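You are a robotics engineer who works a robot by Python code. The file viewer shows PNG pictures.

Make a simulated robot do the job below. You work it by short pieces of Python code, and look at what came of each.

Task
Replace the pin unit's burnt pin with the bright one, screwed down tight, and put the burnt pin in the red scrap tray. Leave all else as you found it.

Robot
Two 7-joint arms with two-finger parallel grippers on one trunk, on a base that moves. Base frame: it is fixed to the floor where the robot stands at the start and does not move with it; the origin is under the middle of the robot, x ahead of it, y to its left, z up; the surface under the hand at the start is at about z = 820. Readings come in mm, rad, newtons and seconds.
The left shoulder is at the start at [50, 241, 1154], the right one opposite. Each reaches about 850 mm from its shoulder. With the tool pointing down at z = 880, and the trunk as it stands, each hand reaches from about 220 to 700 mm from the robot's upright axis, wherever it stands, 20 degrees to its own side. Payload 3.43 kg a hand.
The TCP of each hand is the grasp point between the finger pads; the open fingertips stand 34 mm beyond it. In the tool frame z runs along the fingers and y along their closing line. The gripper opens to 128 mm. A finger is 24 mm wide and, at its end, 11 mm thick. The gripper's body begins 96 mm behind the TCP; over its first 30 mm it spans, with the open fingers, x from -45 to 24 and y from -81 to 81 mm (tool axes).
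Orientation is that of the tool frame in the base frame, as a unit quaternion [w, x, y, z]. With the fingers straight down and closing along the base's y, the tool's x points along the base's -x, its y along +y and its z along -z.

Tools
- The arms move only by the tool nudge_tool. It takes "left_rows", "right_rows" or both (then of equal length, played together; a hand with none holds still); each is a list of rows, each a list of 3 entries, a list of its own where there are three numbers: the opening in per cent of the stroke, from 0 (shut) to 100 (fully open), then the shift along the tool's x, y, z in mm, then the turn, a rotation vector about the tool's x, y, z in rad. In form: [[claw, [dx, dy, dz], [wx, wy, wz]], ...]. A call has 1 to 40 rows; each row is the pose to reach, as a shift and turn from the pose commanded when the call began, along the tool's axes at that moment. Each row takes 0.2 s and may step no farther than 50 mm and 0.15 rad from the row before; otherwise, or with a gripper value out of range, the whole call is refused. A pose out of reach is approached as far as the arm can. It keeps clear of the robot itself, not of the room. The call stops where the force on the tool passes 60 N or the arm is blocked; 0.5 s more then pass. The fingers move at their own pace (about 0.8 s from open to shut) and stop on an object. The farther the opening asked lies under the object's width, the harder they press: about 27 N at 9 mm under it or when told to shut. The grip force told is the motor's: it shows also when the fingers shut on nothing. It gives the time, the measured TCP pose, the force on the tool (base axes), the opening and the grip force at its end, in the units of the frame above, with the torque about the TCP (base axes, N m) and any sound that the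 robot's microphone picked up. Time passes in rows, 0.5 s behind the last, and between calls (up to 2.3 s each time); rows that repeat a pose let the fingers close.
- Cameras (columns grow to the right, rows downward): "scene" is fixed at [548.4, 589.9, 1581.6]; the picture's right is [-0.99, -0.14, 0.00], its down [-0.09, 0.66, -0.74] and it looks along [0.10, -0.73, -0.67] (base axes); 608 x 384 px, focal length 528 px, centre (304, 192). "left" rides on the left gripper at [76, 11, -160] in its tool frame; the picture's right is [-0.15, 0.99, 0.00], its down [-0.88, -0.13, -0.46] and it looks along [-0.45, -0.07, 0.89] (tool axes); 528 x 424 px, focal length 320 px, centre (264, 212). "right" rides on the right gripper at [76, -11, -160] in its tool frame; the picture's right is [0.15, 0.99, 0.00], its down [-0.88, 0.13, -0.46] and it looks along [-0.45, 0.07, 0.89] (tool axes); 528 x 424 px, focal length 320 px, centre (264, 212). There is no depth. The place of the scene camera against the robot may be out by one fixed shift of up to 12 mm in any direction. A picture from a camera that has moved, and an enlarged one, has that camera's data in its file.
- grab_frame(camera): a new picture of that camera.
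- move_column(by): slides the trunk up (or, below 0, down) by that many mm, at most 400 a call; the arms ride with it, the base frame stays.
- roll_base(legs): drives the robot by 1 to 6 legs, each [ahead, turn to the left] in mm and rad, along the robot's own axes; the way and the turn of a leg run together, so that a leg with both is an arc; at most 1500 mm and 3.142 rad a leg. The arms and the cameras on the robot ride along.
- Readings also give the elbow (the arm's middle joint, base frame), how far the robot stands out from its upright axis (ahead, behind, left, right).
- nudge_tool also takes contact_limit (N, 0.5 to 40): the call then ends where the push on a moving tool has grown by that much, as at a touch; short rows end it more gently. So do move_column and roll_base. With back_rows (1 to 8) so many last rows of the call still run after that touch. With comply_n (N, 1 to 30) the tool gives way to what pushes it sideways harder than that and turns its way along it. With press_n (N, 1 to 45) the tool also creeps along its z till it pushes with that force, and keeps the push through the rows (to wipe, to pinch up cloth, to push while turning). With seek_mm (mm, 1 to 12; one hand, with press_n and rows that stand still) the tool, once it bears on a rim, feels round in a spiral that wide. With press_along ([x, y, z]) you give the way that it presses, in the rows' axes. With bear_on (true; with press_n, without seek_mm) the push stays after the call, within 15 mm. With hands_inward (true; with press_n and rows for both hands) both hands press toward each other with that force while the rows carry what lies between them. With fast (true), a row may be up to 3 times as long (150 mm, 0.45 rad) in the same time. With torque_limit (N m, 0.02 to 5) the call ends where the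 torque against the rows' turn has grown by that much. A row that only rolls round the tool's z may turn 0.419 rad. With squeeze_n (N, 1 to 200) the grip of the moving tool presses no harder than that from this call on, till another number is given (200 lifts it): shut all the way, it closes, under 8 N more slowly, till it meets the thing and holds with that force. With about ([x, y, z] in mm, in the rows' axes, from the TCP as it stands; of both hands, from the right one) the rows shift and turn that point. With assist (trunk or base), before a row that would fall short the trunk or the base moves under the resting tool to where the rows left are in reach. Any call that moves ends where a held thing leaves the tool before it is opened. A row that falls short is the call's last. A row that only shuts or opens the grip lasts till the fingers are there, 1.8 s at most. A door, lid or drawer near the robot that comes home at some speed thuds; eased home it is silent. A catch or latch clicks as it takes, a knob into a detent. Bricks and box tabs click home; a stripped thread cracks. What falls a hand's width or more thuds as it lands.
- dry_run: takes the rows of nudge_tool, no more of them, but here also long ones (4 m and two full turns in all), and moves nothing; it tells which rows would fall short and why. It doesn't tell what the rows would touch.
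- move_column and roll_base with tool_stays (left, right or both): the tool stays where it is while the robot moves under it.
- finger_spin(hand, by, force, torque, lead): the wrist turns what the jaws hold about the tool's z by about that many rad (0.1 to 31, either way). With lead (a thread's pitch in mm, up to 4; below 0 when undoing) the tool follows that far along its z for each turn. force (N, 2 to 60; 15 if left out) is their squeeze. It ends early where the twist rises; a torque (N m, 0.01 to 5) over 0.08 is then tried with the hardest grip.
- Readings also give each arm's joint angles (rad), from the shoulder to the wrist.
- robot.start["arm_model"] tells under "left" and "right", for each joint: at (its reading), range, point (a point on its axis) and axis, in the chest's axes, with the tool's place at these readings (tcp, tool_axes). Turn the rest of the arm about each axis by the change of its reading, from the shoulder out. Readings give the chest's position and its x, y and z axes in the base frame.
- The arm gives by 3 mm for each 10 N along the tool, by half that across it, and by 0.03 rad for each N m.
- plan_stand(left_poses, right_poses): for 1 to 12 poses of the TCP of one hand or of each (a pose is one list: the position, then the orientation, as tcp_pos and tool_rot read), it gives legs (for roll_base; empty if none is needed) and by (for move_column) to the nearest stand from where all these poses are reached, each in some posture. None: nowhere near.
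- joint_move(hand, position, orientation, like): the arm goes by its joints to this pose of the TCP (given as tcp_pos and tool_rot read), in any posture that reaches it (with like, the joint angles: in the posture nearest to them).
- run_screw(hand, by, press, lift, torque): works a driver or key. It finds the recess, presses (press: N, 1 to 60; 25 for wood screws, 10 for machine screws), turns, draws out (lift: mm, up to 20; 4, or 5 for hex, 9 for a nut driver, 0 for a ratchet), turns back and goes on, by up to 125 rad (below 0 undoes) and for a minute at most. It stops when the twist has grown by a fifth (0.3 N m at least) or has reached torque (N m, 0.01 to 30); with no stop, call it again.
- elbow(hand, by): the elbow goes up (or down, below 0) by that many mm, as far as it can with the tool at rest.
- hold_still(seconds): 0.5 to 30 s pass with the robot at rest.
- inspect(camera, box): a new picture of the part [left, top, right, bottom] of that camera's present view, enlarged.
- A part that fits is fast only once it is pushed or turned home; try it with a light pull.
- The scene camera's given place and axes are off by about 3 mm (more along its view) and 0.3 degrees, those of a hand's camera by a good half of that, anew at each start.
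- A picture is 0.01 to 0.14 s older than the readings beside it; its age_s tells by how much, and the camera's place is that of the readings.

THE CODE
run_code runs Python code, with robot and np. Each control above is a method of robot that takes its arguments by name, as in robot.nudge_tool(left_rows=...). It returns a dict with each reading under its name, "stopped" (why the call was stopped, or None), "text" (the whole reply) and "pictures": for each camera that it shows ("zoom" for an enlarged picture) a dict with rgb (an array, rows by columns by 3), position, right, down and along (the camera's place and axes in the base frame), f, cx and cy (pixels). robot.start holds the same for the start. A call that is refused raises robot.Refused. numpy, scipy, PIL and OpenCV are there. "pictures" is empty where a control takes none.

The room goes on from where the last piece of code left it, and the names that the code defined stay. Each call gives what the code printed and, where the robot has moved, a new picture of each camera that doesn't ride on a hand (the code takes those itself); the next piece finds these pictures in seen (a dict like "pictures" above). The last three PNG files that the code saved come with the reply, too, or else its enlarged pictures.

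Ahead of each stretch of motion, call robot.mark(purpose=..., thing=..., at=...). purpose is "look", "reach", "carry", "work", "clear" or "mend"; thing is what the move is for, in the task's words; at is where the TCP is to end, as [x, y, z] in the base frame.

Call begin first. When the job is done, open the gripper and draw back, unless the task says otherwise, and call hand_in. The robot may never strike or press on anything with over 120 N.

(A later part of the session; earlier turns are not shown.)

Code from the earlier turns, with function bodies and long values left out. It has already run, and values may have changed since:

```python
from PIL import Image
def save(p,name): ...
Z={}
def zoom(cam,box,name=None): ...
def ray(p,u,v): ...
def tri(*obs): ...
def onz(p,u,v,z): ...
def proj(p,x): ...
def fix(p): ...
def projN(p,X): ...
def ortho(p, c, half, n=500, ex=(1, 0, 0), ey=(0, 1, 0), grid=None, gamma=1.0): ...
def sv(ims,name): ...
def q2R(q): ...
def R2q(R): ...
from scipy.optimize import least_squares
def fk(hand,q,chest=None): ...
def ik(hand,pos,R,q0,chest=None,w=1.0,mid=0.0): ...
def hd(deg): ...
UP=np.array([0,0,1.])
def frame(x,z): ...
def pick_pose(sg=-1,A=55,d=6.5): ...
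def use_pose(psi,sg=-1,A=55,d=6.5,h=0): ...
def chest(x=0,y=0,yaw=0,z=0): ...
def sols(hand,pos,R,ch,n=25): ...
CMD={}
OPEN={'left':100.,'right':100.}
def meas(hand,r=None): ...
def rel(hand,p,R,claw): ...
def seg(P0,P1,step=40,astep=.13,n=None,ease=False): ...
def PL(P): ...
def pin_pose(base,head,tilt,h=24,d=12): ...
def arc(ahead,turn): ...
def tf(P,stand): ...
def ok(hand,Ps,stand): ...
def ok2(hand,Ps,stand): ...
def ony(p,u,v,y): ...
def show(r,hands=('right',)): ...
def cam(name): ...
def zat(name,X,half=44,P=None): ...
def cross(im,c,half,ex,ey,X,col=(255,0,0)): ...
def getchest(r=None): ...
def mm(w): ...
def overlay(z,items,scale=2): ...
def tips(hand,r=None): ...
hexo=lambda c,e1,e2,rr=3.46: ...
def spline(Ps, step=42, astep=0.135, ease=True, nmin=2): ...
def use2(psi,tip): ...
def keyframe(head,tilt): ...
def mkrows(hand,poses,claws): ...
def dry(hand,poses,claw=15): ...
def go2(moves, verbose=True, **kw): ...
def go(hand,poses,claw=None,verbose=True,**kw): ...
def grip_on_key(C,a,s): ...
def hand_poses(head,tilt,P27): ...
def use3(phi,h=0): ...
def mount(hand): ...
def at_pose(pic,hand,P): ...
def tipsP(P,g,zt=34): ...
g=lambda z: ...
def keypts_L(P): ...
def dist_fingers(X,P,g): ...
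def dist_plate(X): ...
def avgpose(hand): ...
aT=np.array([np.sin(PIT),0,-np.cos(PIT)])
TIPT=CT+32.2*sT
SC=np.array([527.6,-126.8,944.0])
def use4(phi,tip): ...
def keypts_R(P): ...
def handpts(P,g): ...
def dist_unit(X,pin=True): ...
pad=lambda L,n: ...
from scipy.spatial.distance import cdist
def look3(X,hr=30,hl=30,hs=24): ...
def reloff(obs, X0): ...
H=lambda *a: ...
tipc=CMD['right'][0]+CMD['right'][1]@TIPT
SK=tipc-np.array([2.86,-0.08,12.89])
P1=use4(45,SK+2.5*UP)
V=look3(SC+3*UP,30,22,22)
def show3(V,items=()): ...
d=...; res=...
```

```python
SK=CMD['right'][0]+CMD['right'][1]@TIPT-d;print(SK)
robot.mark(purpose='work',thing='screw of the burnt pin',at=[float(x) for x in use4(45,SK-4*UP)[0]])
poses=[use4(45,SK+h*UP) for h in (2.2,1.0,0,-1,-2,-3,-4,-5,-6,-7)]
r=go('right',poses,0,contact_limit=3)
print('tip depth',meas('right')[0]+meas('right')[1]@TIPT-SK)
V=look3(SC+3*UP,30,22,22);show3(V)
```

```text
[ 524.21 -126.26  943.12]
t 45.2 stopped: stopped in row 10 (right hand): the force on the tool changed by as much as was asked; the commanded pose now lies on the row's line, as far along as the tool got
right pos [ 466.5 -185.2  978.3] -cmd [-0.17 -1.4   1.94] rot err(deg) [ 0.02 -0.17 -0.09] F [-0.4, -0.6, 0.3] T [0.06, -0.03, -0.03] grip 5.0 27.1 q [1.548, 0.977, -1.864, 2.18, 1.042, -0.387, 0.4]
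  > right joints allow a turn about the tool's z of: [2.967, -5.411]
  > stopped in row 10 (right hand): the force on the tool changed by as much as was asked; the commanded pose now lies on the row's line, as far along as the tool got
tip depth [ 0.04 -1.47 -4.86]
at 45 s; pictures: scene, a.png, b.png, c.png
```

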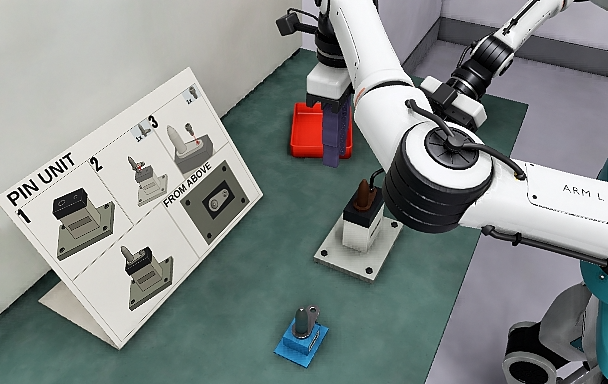

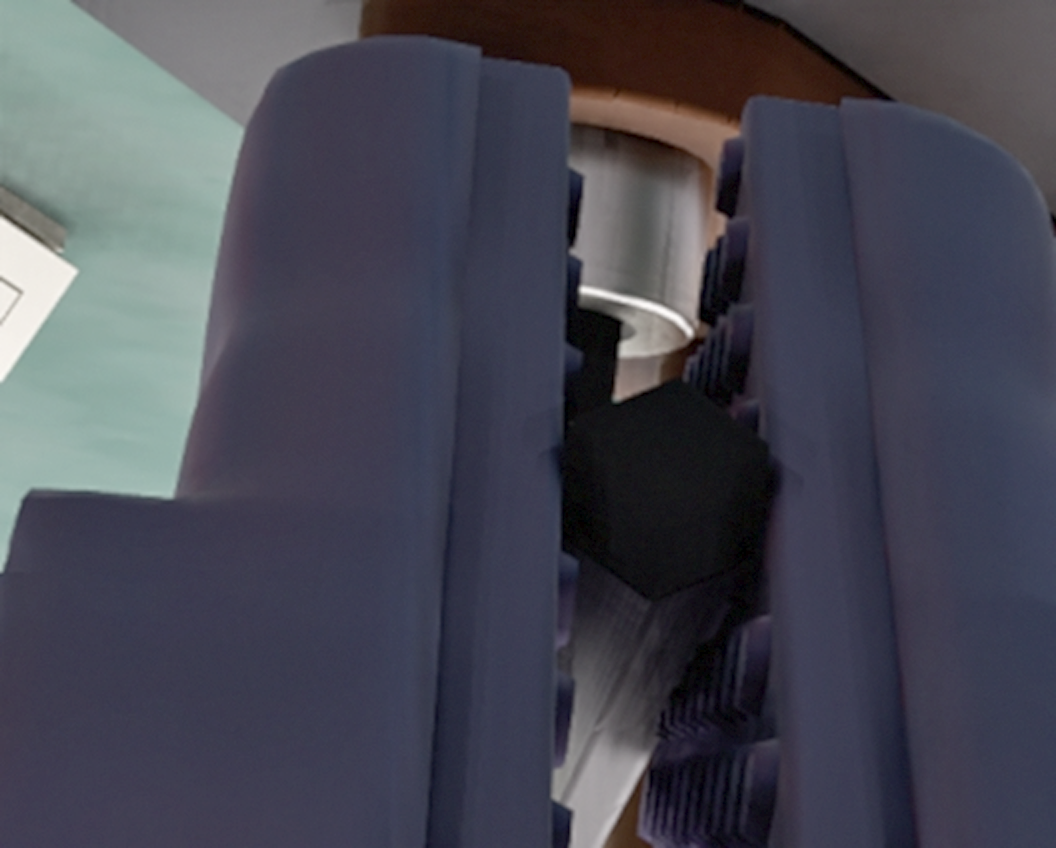

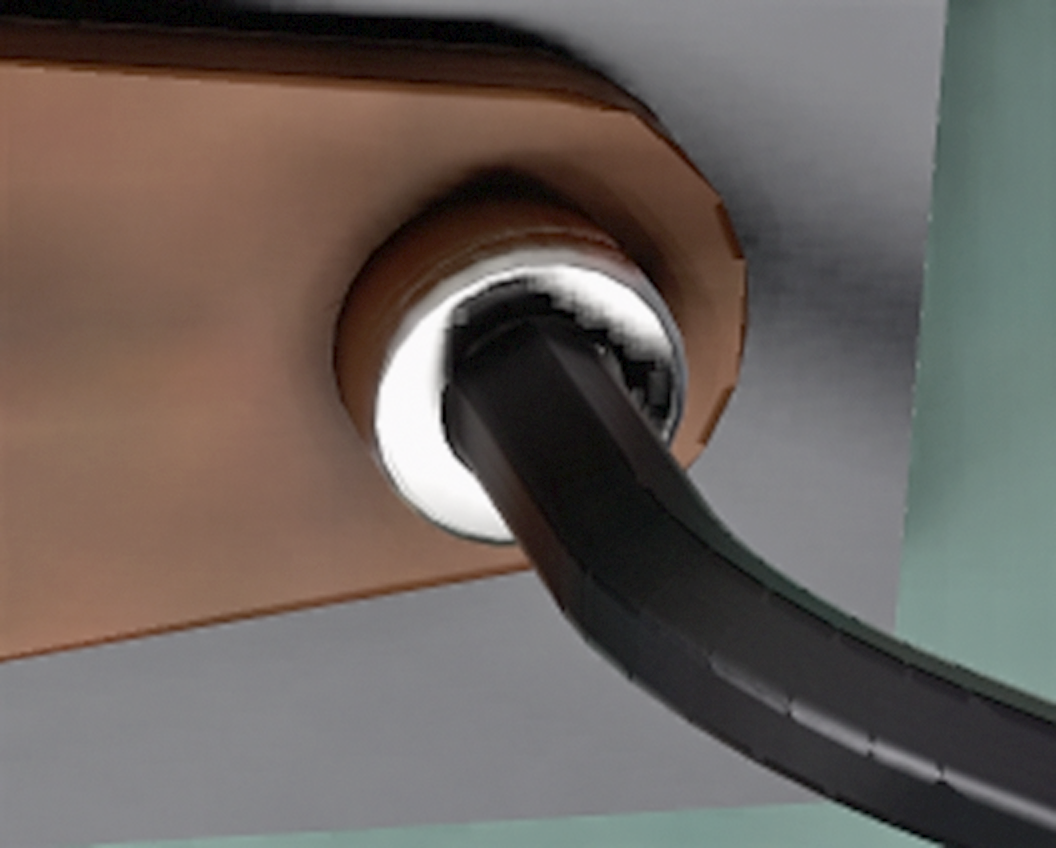

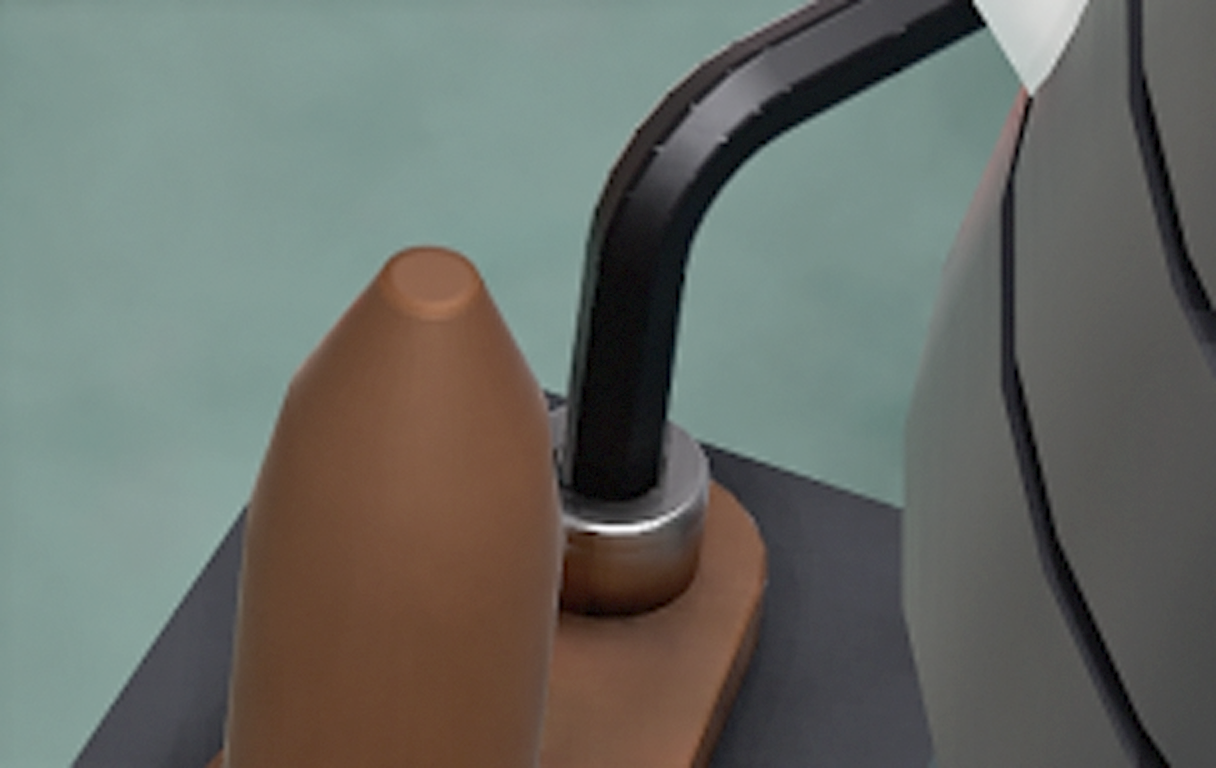

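```python
DEP=5.4
CMD['right']=use4(45,SK-DEP*UP)
def twist(r):
    p,R=meas('right',r);F=np.array(r['right_wrist_force']);T=np.array(r['right_wrist_torque'])
    M=T+np.cross((p-(SK-2.5*UP))/1000,F)
    a=R@aT;ang=(np.degrees(np.arctan2(-a[1],-a[0])))
    rp=p-SK;ang2=np.degrees(np.arctan2(-rp[1],-rp[0]))
    print('  hand angle %.1f pos angle %.1f  screw torque %.2f  tilt moment %s  tip off %s'%(ang,ang2,M[2],M[:2],p+R@TIPT-SK));return M[2]
r=go('right',[use4(x,SK-(DEP+.4)*UP) for x in (47,49,51,51,51)],0);twist(r)
```

```text
t 46.3 stopped: None
right pos [ 472.4 -190.   978.3] -cmd [-0.6  -0.5   0.74] rot err(deg) [ 0.4  -0.09 -0.09] F [-1.3, -0.7, 2.5] T [0.15, -0.04, -0.07] grip 5.0 27.2 q [1.745, 0.937, -2.065, 2.093, 1.611, -0.25, -0.143]
  > right joints allow a turn about the tool's z of: [4.189, -2.793]
  hand angle 50.9 pos angle 50.9  screw torque -0.12  tilt moment [0.02 0.04]  tip off [-0.44 -0.3  -4.52]
at 46 s; pictures: scene
```

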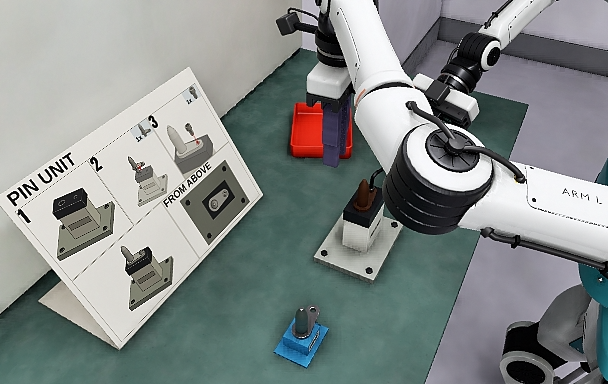

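```python
r=go('right',[use4(x,SK-(DEP+.4)*UP) for x in (53,55,57,57,57)],0);twist(r)
V=look3(SC+8*UP,40,36,26);sv([g(V['right']),g(V['left'])],'a.png')
```

```text
t 47.5 stopped: None
right pos [ 479.8 -196.2  978.8] -cmd [-0.09 -1.7   1.24] rot err(deg) [ 0.41  0.05 -0.08] F [0.3, -0.8, 2.2] T [0.12, 0.02, -0.07] grip 5.0 26.6 q [1.587, 0.955, -1.862, 1.984, 1.995, -0.412, -0.63]
  > right joints allow a turn about the tool's z of: [4.363, -2.443]
  hand angle 56.9 pos angle 57.6  screw torque -0.01  tilt moment [-0.    0.13]  tip off [-0.03 -1.47 -4.1 ]
at 47 s; pictures: scene, a.png
```

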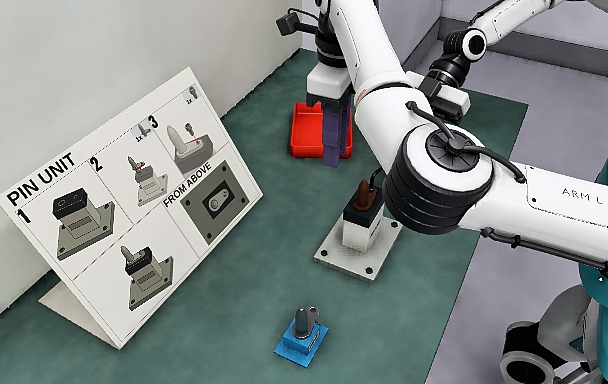

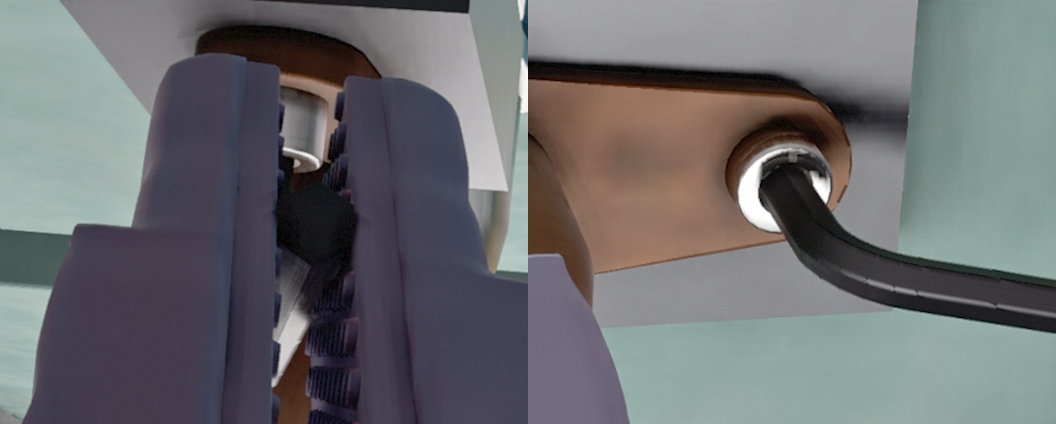

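```python
r=go('right',[use4(x,SK-(DEP+.4)*UP) for x in (60,63,66,69,72,72,72)],0,torque_limit=0.6);twist(r)
V=look3(SC+8*UP,40,36,26);sv([g(V['right']),g(V['left'])],'a.png')
```

```text
t 48.9 stopped: None
right pos [ 499.  -205.4  978.6] -cmd [-0.06 -1.75  1.04] rot err(deg) [ 0.16  0.27 -0.19] F [-0.2, -2.5, 1.5] T [0.1, -0.01, -0.03] grip 5.0 26.9 q [1.442, 0.85, -1.644, 1.681, 2.32, -0.787, -1.131]
  > right joints allow a turn about the tool's z of: [4.538, -2.094]
  hand angle 71.8 pos angle 72.3  screw torque 0.02  tilt moment [0.08 0.02]  tip off [ 0.   -1.73 -4.67]
at 49 s; pictures: scene, a.png
```

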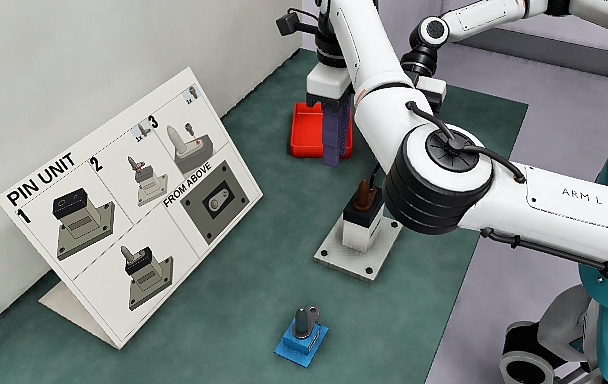

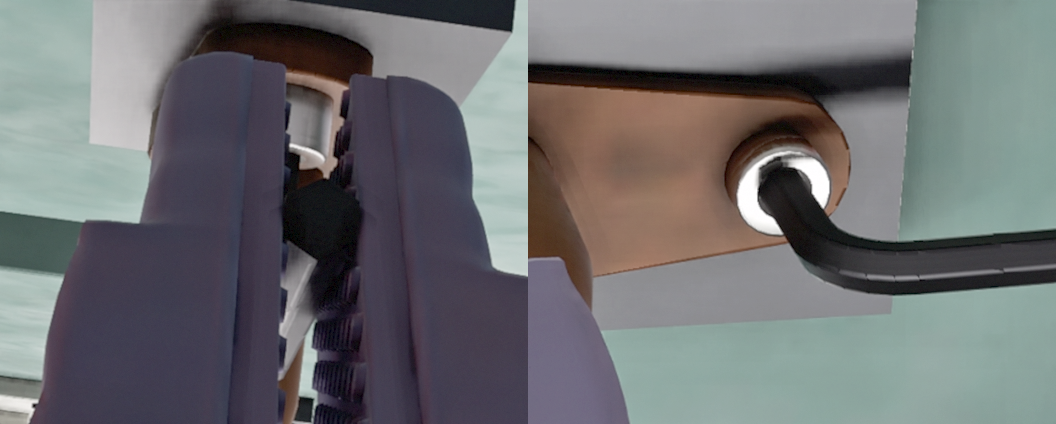

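```python
robot.mark(purpose='clear',thing='hex key out of the screw',at=[float(x) for x in use4(72,SK+16*UP)[0]])
r=go('right',[use4(72,SK+h*UP+np.array([0,-.2,0])) for h in (-4,-1,3,9,15,18)],0);twist(r)
V=look3(SC+2*UP,30,22,22)
sv([ortho(V['left'],onz(V['left'],*proj(V['left'],SC+np.array([-3.1,-2.6,0])),944),10,grid=1),ortho(V['scene'],SC+np.array([0,0,-2.3]),10,grid=1)],'a.png');save({'rgb':g(V['right'])},'b.png')
```

```text
t 50.4 stopped: None
right pos [ 499.2 -204.3 1002.3] -cmd [ 0.14 -0.45  0.94] rot err(deg) [0.04 0.25 0.06] F [-0.4, -1.2, -0.5] T [-0.03, -0.02, 0.0] grip 5.0 26.9 q [1.482, 0.857, -1.627, 1.696, 2.314, -0.819, -1.079]
  > right joints allow a turn about the tool's z of: [4.363, -2.094]
  hand angle 72.1 pos angle 72.2  screw torque -0.00  tilt moment [ 0.08 -0.06]  tip off [-0.13 -0.6  18.89]
at 50 s; pictures: scene, a.png, b.png
```

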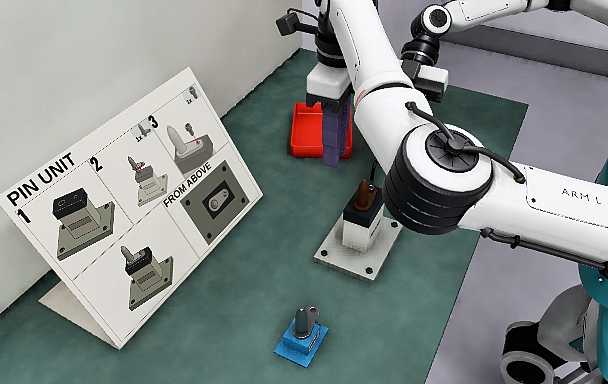

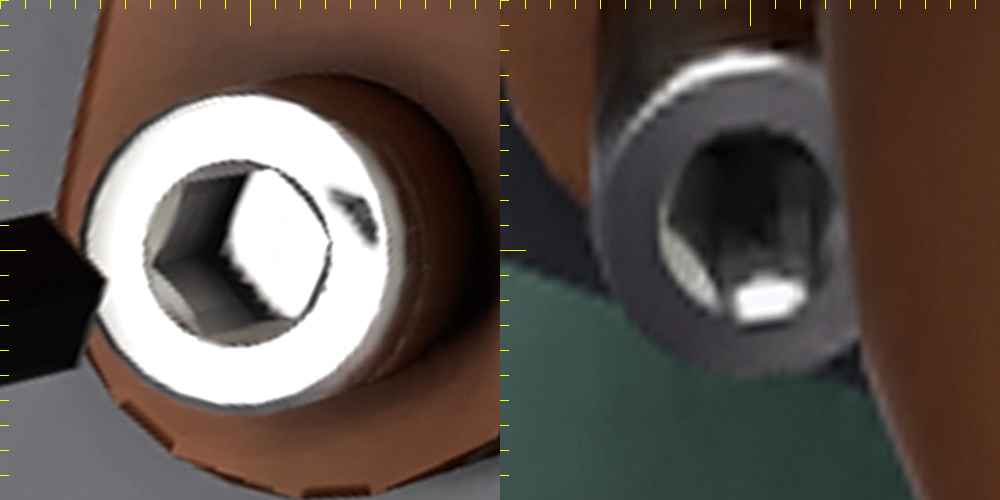

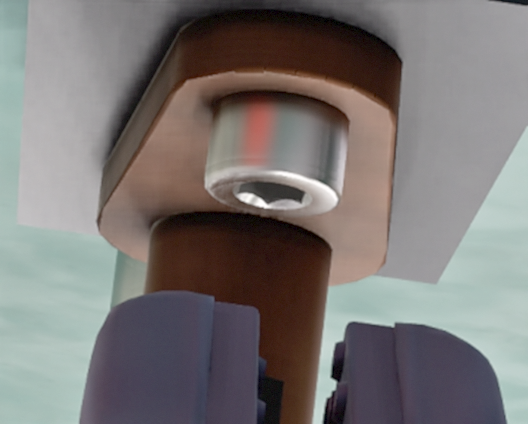

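```python
P0=CMD['right']
RPARK=(np.array([340,-470,1050.]),use4(40,SK)[1])
mr=seg(P0,RPARK,n=10)
pr_=spline([P0,(P0[0]+np.array([-20,-45,18]),mr[1][1]),RPARK],step=42)
SL=np.array([524.6,-127.3,944.0])
RS=frame(hd(-135),-UP)
Lh=(SL+UP*(34+10),RS)
Pl=CMD['left'];ml=seg(Pl,Lh,n=10)
pl_=spline([Pl,(np.array([SL[0]+8,SL[1]+7,1062]),ml[6][1]),(np.array([SL[0],SL[1],1030]),ml[9][1]),Lh],step=25)
n=max(len(pr_),len(pl_));print(len(pr_),len(pl_));pr_=pad(pr_,n);pl_=pad(pl_,n)
def fingerpts(P,g):
    return P[0]+np.array([[x,sy*(g/2+t*(11 if z>-9 else 16)),z] for x in (-12,-6,0,6,12) for sy in (1,-1) for t in (0,.5,1) for z in (34,25,15,5,-8,-10,-20)],float)@P[1].T
print([(round(dist_unit(np.vstack([keypts_R(A),handpts(A,6)]))),round(dist_unit(fingerpts(B,21))),round(cdist(np.vstack([keypts_R(A),handpts(A,6)]),handpts(B,21)).min())) for A,B in zip(pr_,pl_)])
txt=robot.dry_run(left_rows=mkrows('left',pl_,[mm(22)]*n),right_rows=mkrows('right',pr_,[0]*n))['text'];print(txt)
if txt.startswith('every'):
    robot.mark(purpose='reach',thing='screw of the burnt pin',at=[float(x) for x in Lh[0]])
    r=go2({'left':(pl_,mm(22)),'right':(pr_,0)})
    Z['sg']=at_pose(zat('left',SL+5*UP,44),'left',CMD['left'])
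    circ=lambda c,rr:[np.array(c)+rr*hd(k) for k in range(0,360,15)]
    Image.fromarray(overlay(Z['sg'],tipsP(CMD['left'],r['left_grip_width'])+[(circ(SL,6.5),(255,0,0))])).save('a.png')
    R10=cam('right');Z['sgr']=at_pose(zat('right',SL+10*UP,30,R10),'right',CMD['right'])
    Image.fromarray(overlay(Z['sgr'],tipsP(CMD['left'],r['left_grip_width'])+[(circ(SL,6.5),(255,0,0))])).save('b.png');save(R10,'c.png')
```

```text
10 20
[(30, 61, 88), (43, 59, 97), (74, 57, 123), (110, 56, 149), (148, 55, 179), (183, 53, 207), (187, 51, 233), (189, 49, 264), (190, 46, 285), (190, 43, 286), (190, 41, 278), (190, 39, 273), (190, 37, 270), (190, 34, 269), (190, 30, 262), (190, 24, 253), (190, 19, 247), (190, 17, 236), (190, 17, 229), (190, 17, 226)]
every row is in reach
t 54.8 stopped: None
left pos [ 524.2 -125.4  987.4] -cmd [-0.4  1.9 -0.6] rot err(deg) [ 0.41 -0.08  0.03] F [0.4, 0.0, 0.0] T [-0.02, 0.03, 0.01] grip 22.5 0.2 q [1.581, 0.225, -1.471, 1.421, -1.58, 1.679, -0.867]
right pos [ 341.5 -471.9 1049.1] -cmd [ 1.5 -1.9 -0.9] rot err(deg) [ 0.36 -0.18  0.23] F [0.5, -0.5, -0.3] T [0.0, -0.02, -0.01] grip 5.0 27.4 q [1.504, 1.785, -1.532, 1.932, 2.416, -0.976, -1.131]
  > left joints allow a turn about the tool's z of: [2.094, -3.84]
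  > right joints allow a turn about the tool's z of: [4.189, -1.92]
at 55 s; pictures: scene, a.png, b.png, c.png
```

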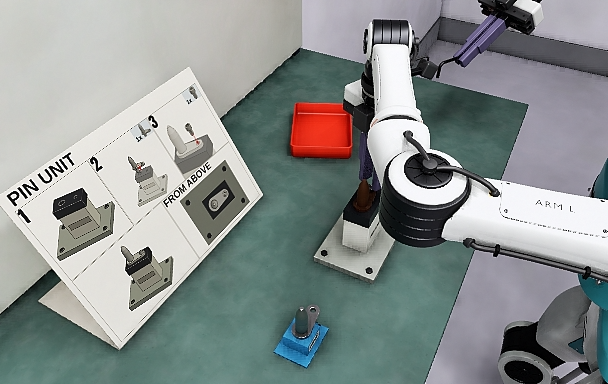

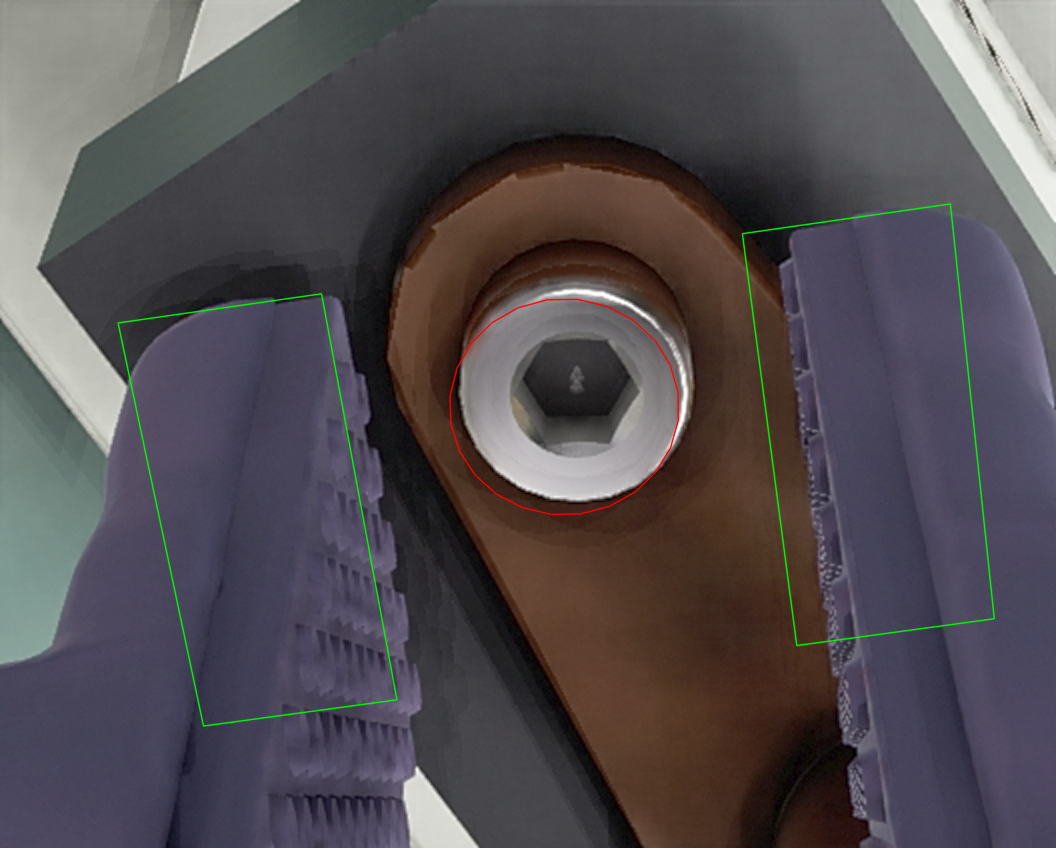

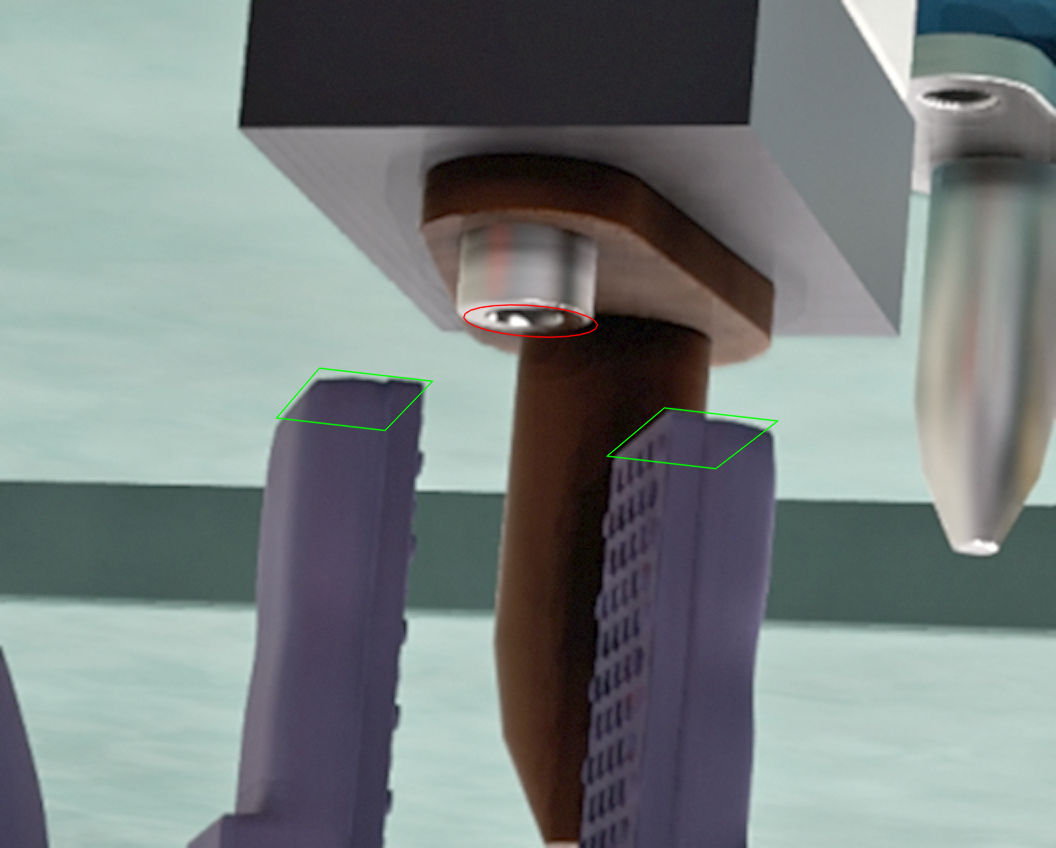

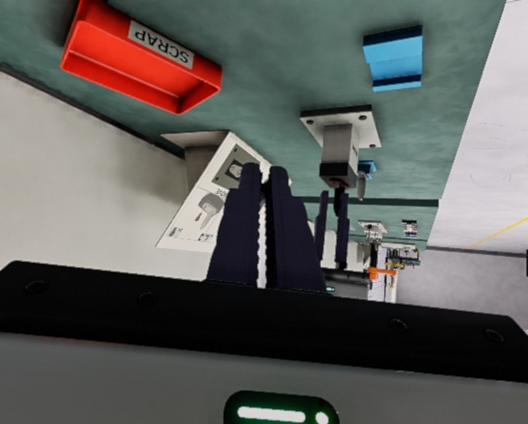

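```python
p0=CMD['left'][0]+RS@np.array([0.7,-1.0,0])
poses=[(p0-UP*d,RS) for d in (4,9,13,16,17.8)]
r=go('left',poses,mm(22),contact_limit=3)
def viewL(X,hl=44,hr=24,items=()):
    a=at_pose(zat('left',X,hl),'left',CMD['left']);b=at_pose(zat('right',X,hr),'right',CMD['right'])
    Image.fromarray(overlay(a,items)).save('a.png');Image.fromarray(overlay(b,items)).save('b.png');return a,b
SL=np.array([p0[0],p0[1],943.2])
Z['sg2'],Z['sg2r']=viewL(SL,items=tipsP(CMD['left'],r['left_grip_width'])+[(circ(SL,6.5),(255,0,0))])
```

```text
t 56.2 stopped: None
left pos [ 525.5 -128.5  970.5] -cmd [0.69 0.   0.3 ] rot err(deg) [ 0.34 -0.23  0.03] F [0.4, 0.4, 0.2] T [-0.04, -0.01, 0.0] grip 22.5 0.1 q [1.555, 0.222, -1.489, 1.421, -1.602, 1.653, -0.866]
  > left joints allow a turn about the tool's z of: [2.094, -3.84]
at 56 s; pictures: scene, a.png, b.png
```

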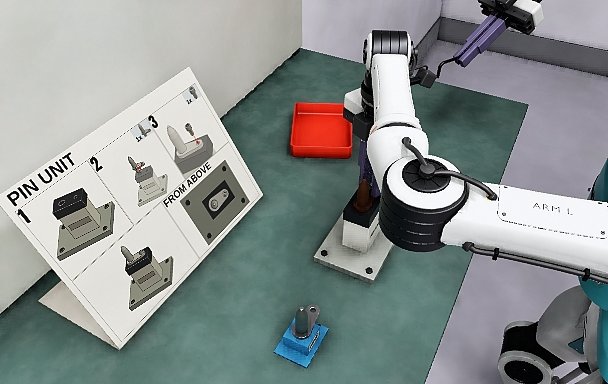

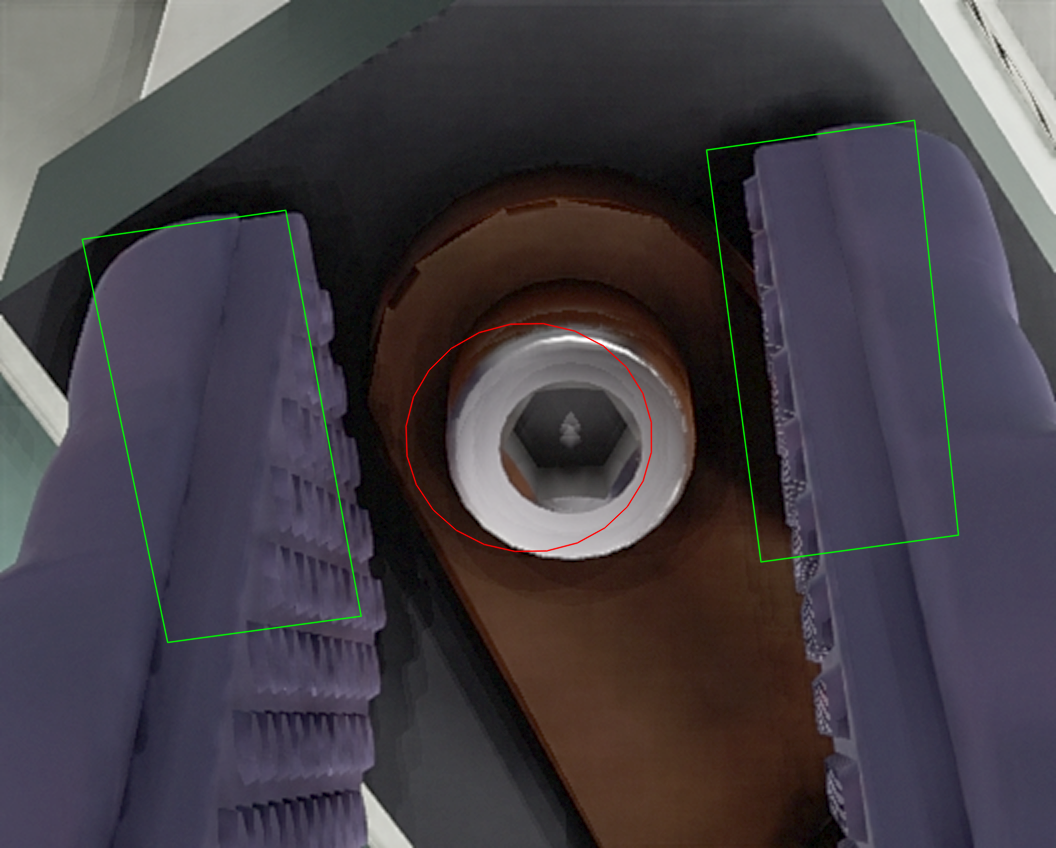

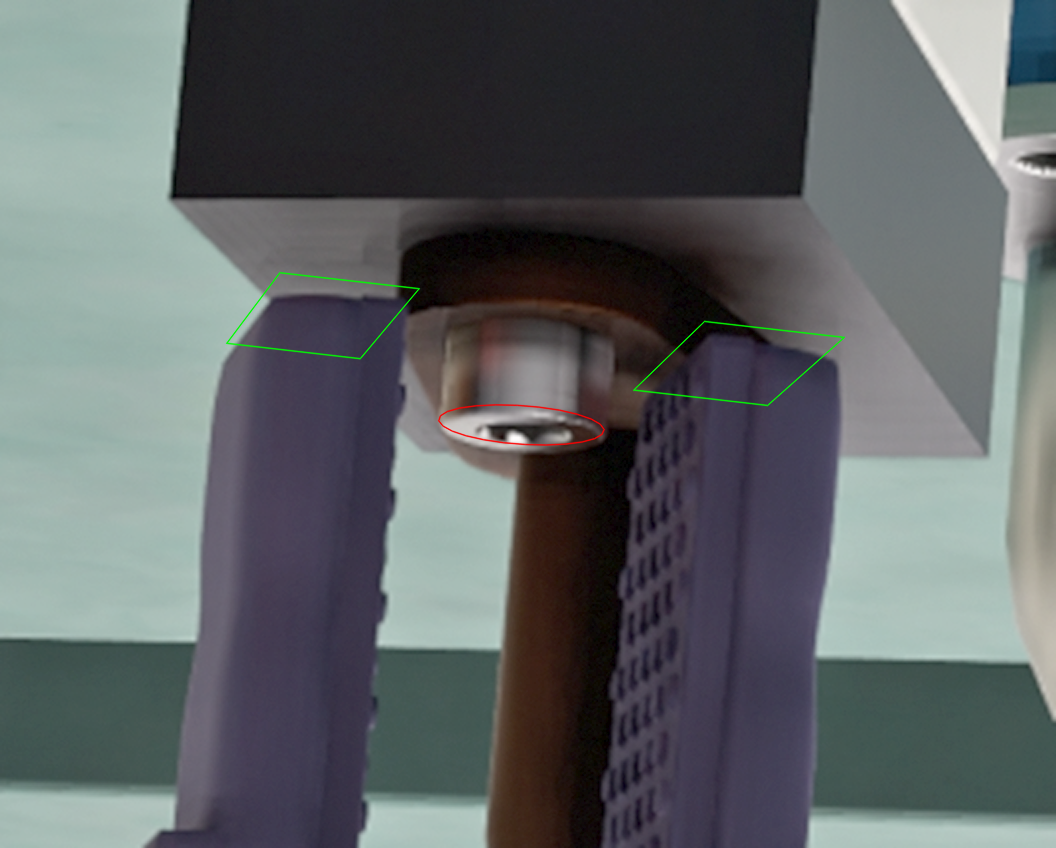

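```python
P1=(CMD['left'][0]+RS@np.array([-0.7,0.4,0]),RS)
robot.mark(purpose='work',thing='screw of the burnt pin',at=[float(x) for x in P1[0]+12*UP])
r=go('left',[P1],mm(17))
r=robot.finger_spin(hand='left',by=-12.5,force=15,lead=-1.25)
show(r,('left',));CMD['left']=meas('left',r);OPEN['left']=mm(r['left_grip_width'])
Z['sg3'],Z['sg3r']=viewL(SL,items=tipsP(CMD['left'],r['left_grip_width'])+[(circ(SL,6.5),(255,0,0))])
```

```text
t 57.2 stopped: None
left pos [ 524.5 -127.2  971.2] -cmd [-0.52  0.52  1.  ] rot err(deg) [ 0.34 -0.23  0.03] F [0.5, -0.7, 0.3] T [0.0, 0.01, 0.0] grip 17.3 0.1 q [1.555, 0.227, -1.489, 1.424, -1.602, 1.653, -0.866]
  > left joints allow a turn about the tool's z of: [2.094, -3.84]
t 104.0 stopped: None
left pos [ 525.2 -128.2  972.4] -cmd [ 0.18 -0.48  2.2 ] rot err(deg) [  0.04  -0.56 176.58] F [-0.7, 0.1, 0.3] T [0.0, 0.02, -0.01] grip 20.8 0.0 q [1.538, 0.225, -1.459, 1.419, -1.62, 1.676, 2.21]
  > fingers rolled: -12.497
  > strokes: 5
at 104 s; pictures: scene, a.png, b.png
```

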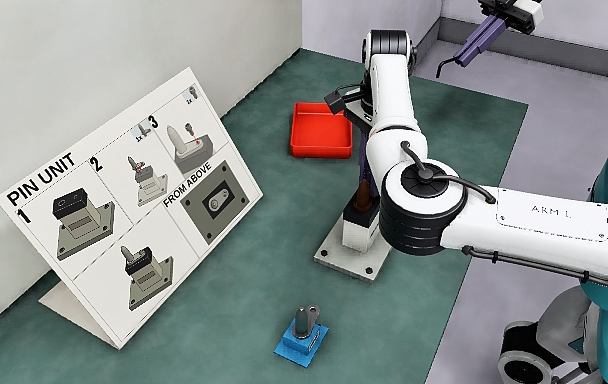

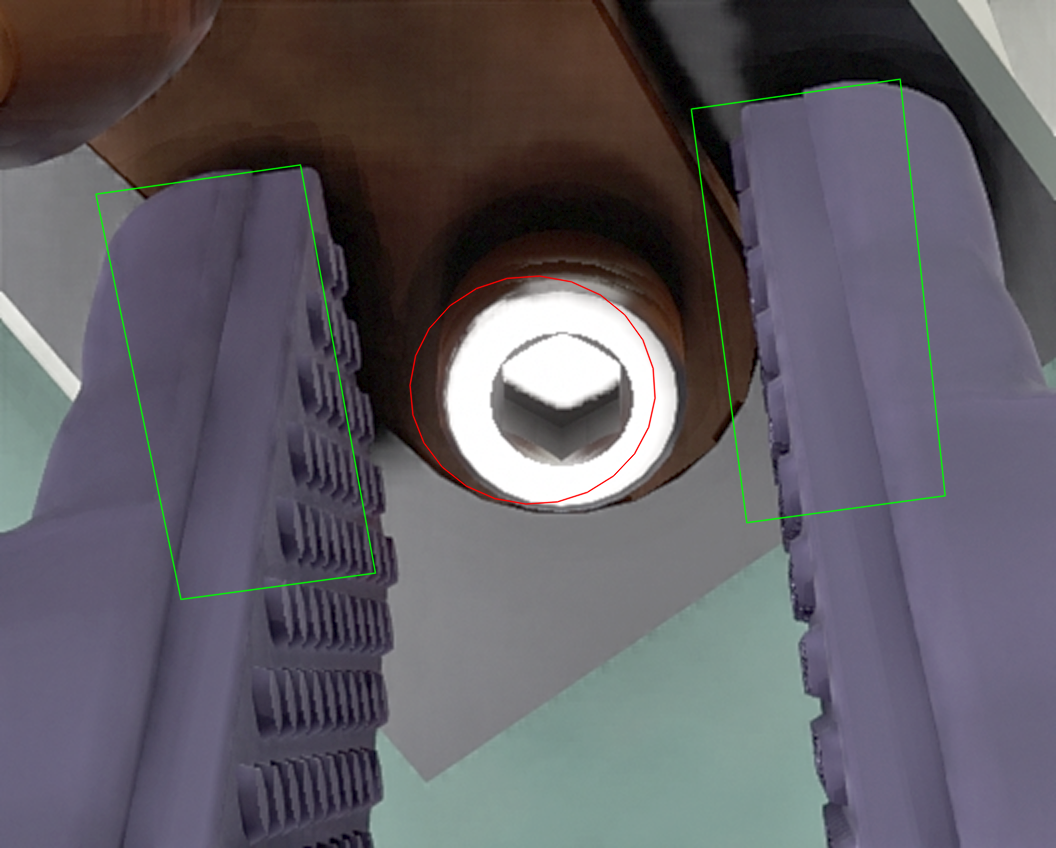

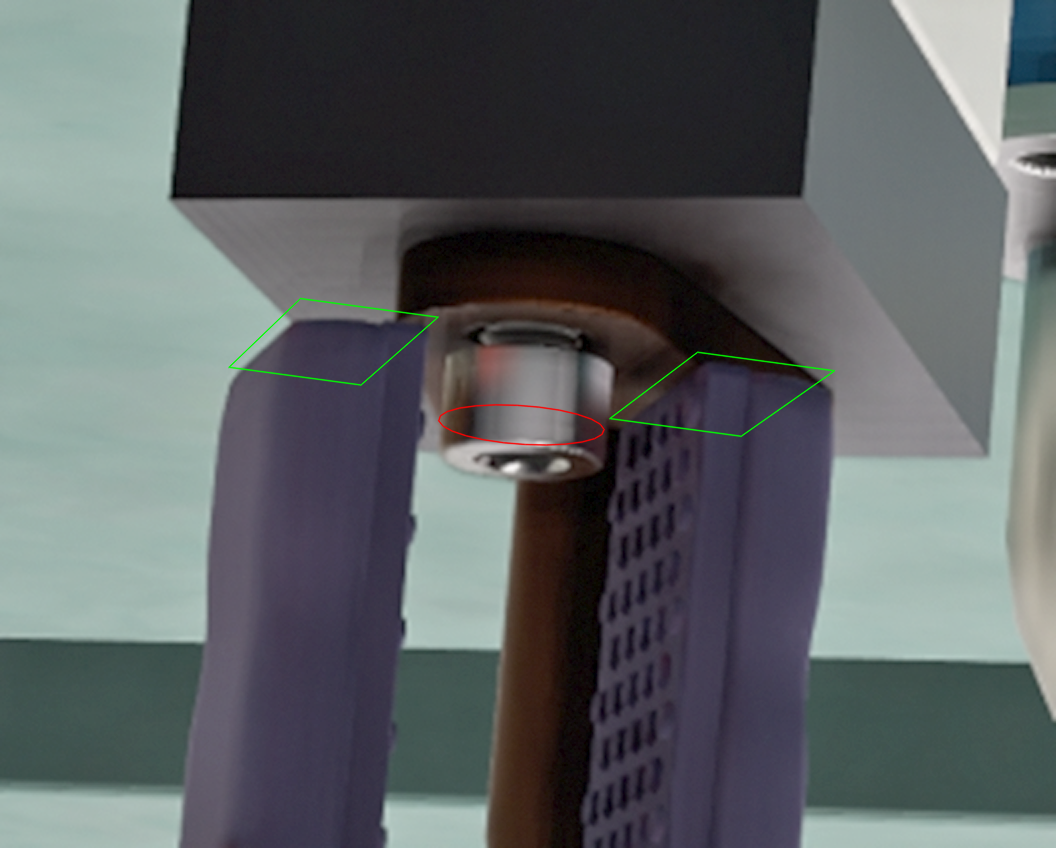

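```python
def heading(R): return np.degrees(np.arctan2(R[1,0],R[0,0]))
hcur=heading(meas('left')[1]);print(hcur)
AX=P1[0].copy();AX[2]+=1.25*12.497/(2*np.pi)      # TCP place that matches the head's present height
CMD['left']=(AX.copy(),frame(hd(hcur),-UP))
H0,H1=-228.,58.
def roll(p0,p1,h0,h1,amax=.40):
    n=int(np.ceil(abs(np.radians(h1-h0))/amax+1));w=np.ones(n);w[[0,-1]]=.5;t=np.cumsum(w)/w.sum()
    return [(p0+(p1-p0)*x,frame(hd(h0+(h1-h0)*x),-UP)) for x in t]
print(dry('left',roll(AX,AX,hcur,H0)+roll(AX,AX,H0,H1),mm(19)))
turned=12.497+np.radians(21)
def undo_stroke(pull=1.0,first=False):
    global hcur,AX,turned
    lead=1.25*(H1-H0)/360;P=CMD['left']
    back=roll(P[0],AX,hcur,H0);fw=roll(AX,AX+UP*(lead+pull),H0,H1)
    poses=([] if first else [P])+back+[back[-1]]+fw+[fw[-1]]*2
    cl=([] if first else [mm(19.5)])+[mm(19.5)]*len(back)+[mm(7)]*(len(fw)+3)
    r=go('left',poses,cl,squeeze_n=200)
    hcur=H1;AX=AX+UP*lead;turned+=np.radians(H1-H0)
    print('   turns',round(turned/2/np.pi,2));return r
try:
    r=undo_stroke(first=True)
    Z['sg3'],Z['sg3r']=viewL(SL+4*UP,items=[(circ(SL,6.5),(255,0,0))])
except robot.Refused as ex: print('refused',ex)
```

```text
41.58088933195757
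every row is in reach
t 111.5 stopped: None
left pos [ 527.  -128.5  974.5] -cmd [ 1.98 -0.78 -0.18] rot err(deg) [ 0.06 -0.1   0.15] F [-0.8, 0.2, -2.1] T [-0.02, -0.02, 0.0] grip 12.5 14.6 q [1.538, 0.227, -1.456, 1.422, -1.62, 1.676, 2.499]
  > left joints allow a turn about the tool's z of: [5.411, -0.524]
   turns 2.84
at 112 s; pictures: scene, a.png, b.png
```

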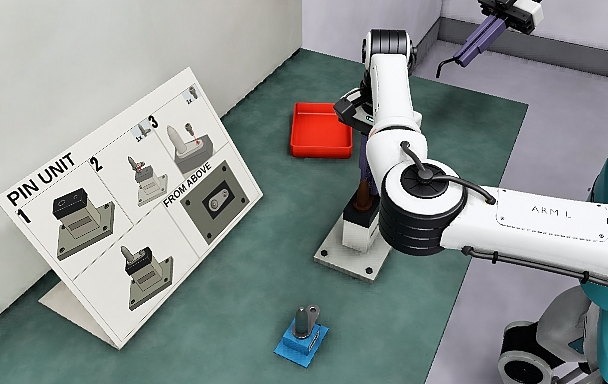

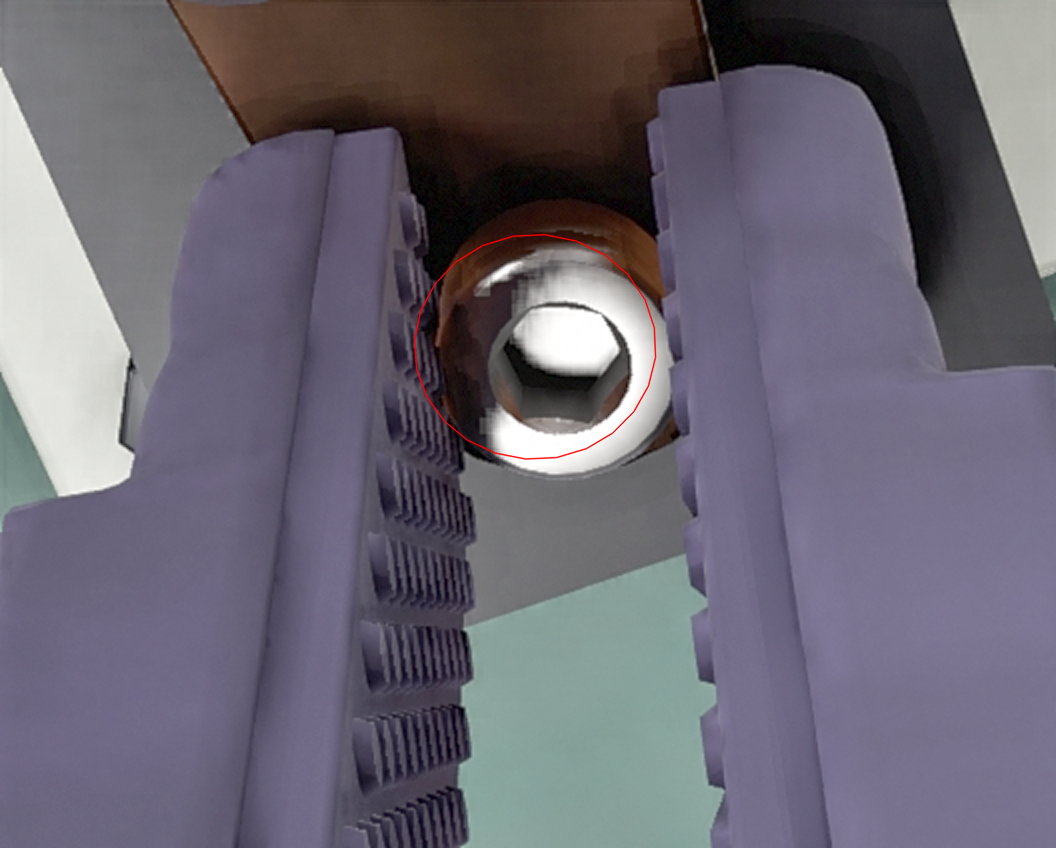

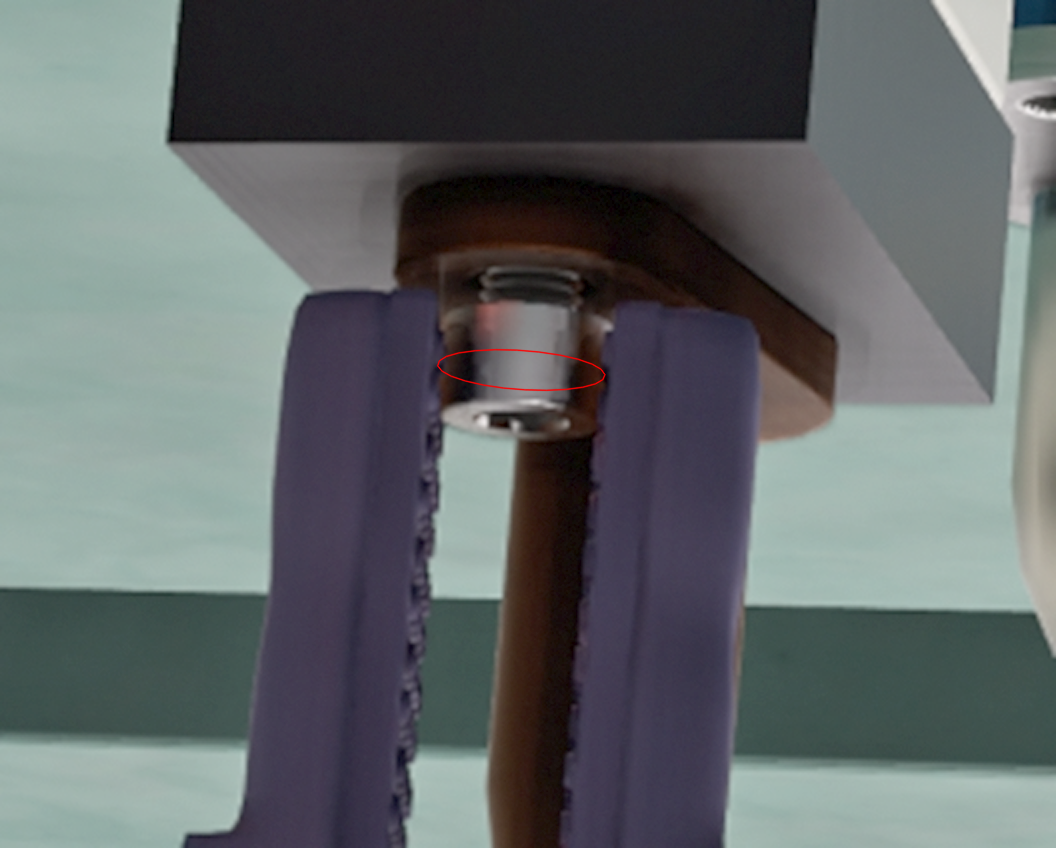

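```python
ims=[]
BOXR=None
uv=proj(at_pose(R10,'right',CMD['right']),SL+8*UP);BOXR=[uv[0]-22,uv[1]-18,uv[0]+22,uv[1]+18]
for i in range(4):
    r=undo_stroke(pull=1.2)
    ims.append(g(zoom('right',BOXR))[:,130:400])
    if r['stopped'] or r['left_wrist_force'][2]>-1.1: break
sv(ims,'a.png')
```

```text
t 119.3 stopped: None
left pos [ 525.5 -127.1  976.3] -cmd [0.48 0.62 0.43] rot err(deg) [ 0.41 -0.03  0.25] F [-0.4, -0.2, 0.7] T [0.01, 0.0, 0.03] grip 11.6 14.2 q [1.543, 0.223, -1.456, 1.419, -1.616, 1.681, 2.503]
  > left joints allow a turn about the tool's z of: [5.411, -0.524]
   turns 3.64
at 119 s; pictures: scene, a.png
```

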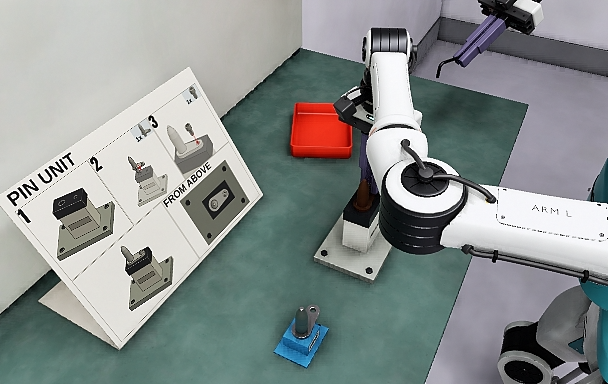

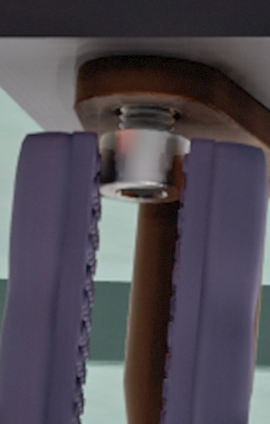

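```python
a,b=viewL(SL+5*UP,items=[(circ(SL,6.5),(255,0,0))])
P0=CMD['left']
robot.mark(purpose='carry',thing='screw',at=[float(x) for x in P0[0]+16*UP])
r=go('left',[(P0[0]+UP*d,P0[1]) for d in (1.5,3,6,10,14,16)],mm(7),contact_limit=3.5)
a2_,b2_=viewL(SL+12*UP,items=[(circ(SL,6.5),(255,0,0))])
sv([g(a),g(b)],'c.png')
```

```text
t 120.4 stopped: stopped in row 3 (left hand): the force on the tool changed by as much as was asked; the commanded pose now lies on the row's line, as far along as the tool got
left pos [ 525.5 -127.1  976.3] -cmd [  0.48   0.62 -15.57] rot err(deg) [ 0.41 -0.03  0.15] F [0.0, -0.5, -0.3] T [0.03, 0.04, -0.04] grip 11.6 14.4 q [1.543, 0.223, -1.456, 1.419, -1.616, 1.681, 2.501]
  > left joints allow a turn about the tool's z of: [5.411, -0.524]
  > stopped in row 3 (left hand): the force on the tool changed by as much as was asked; the commanded pose now lies on the row's line, as far along as the tool got
at 120 s; pictures: scene, a.png, b.png, c.png
```

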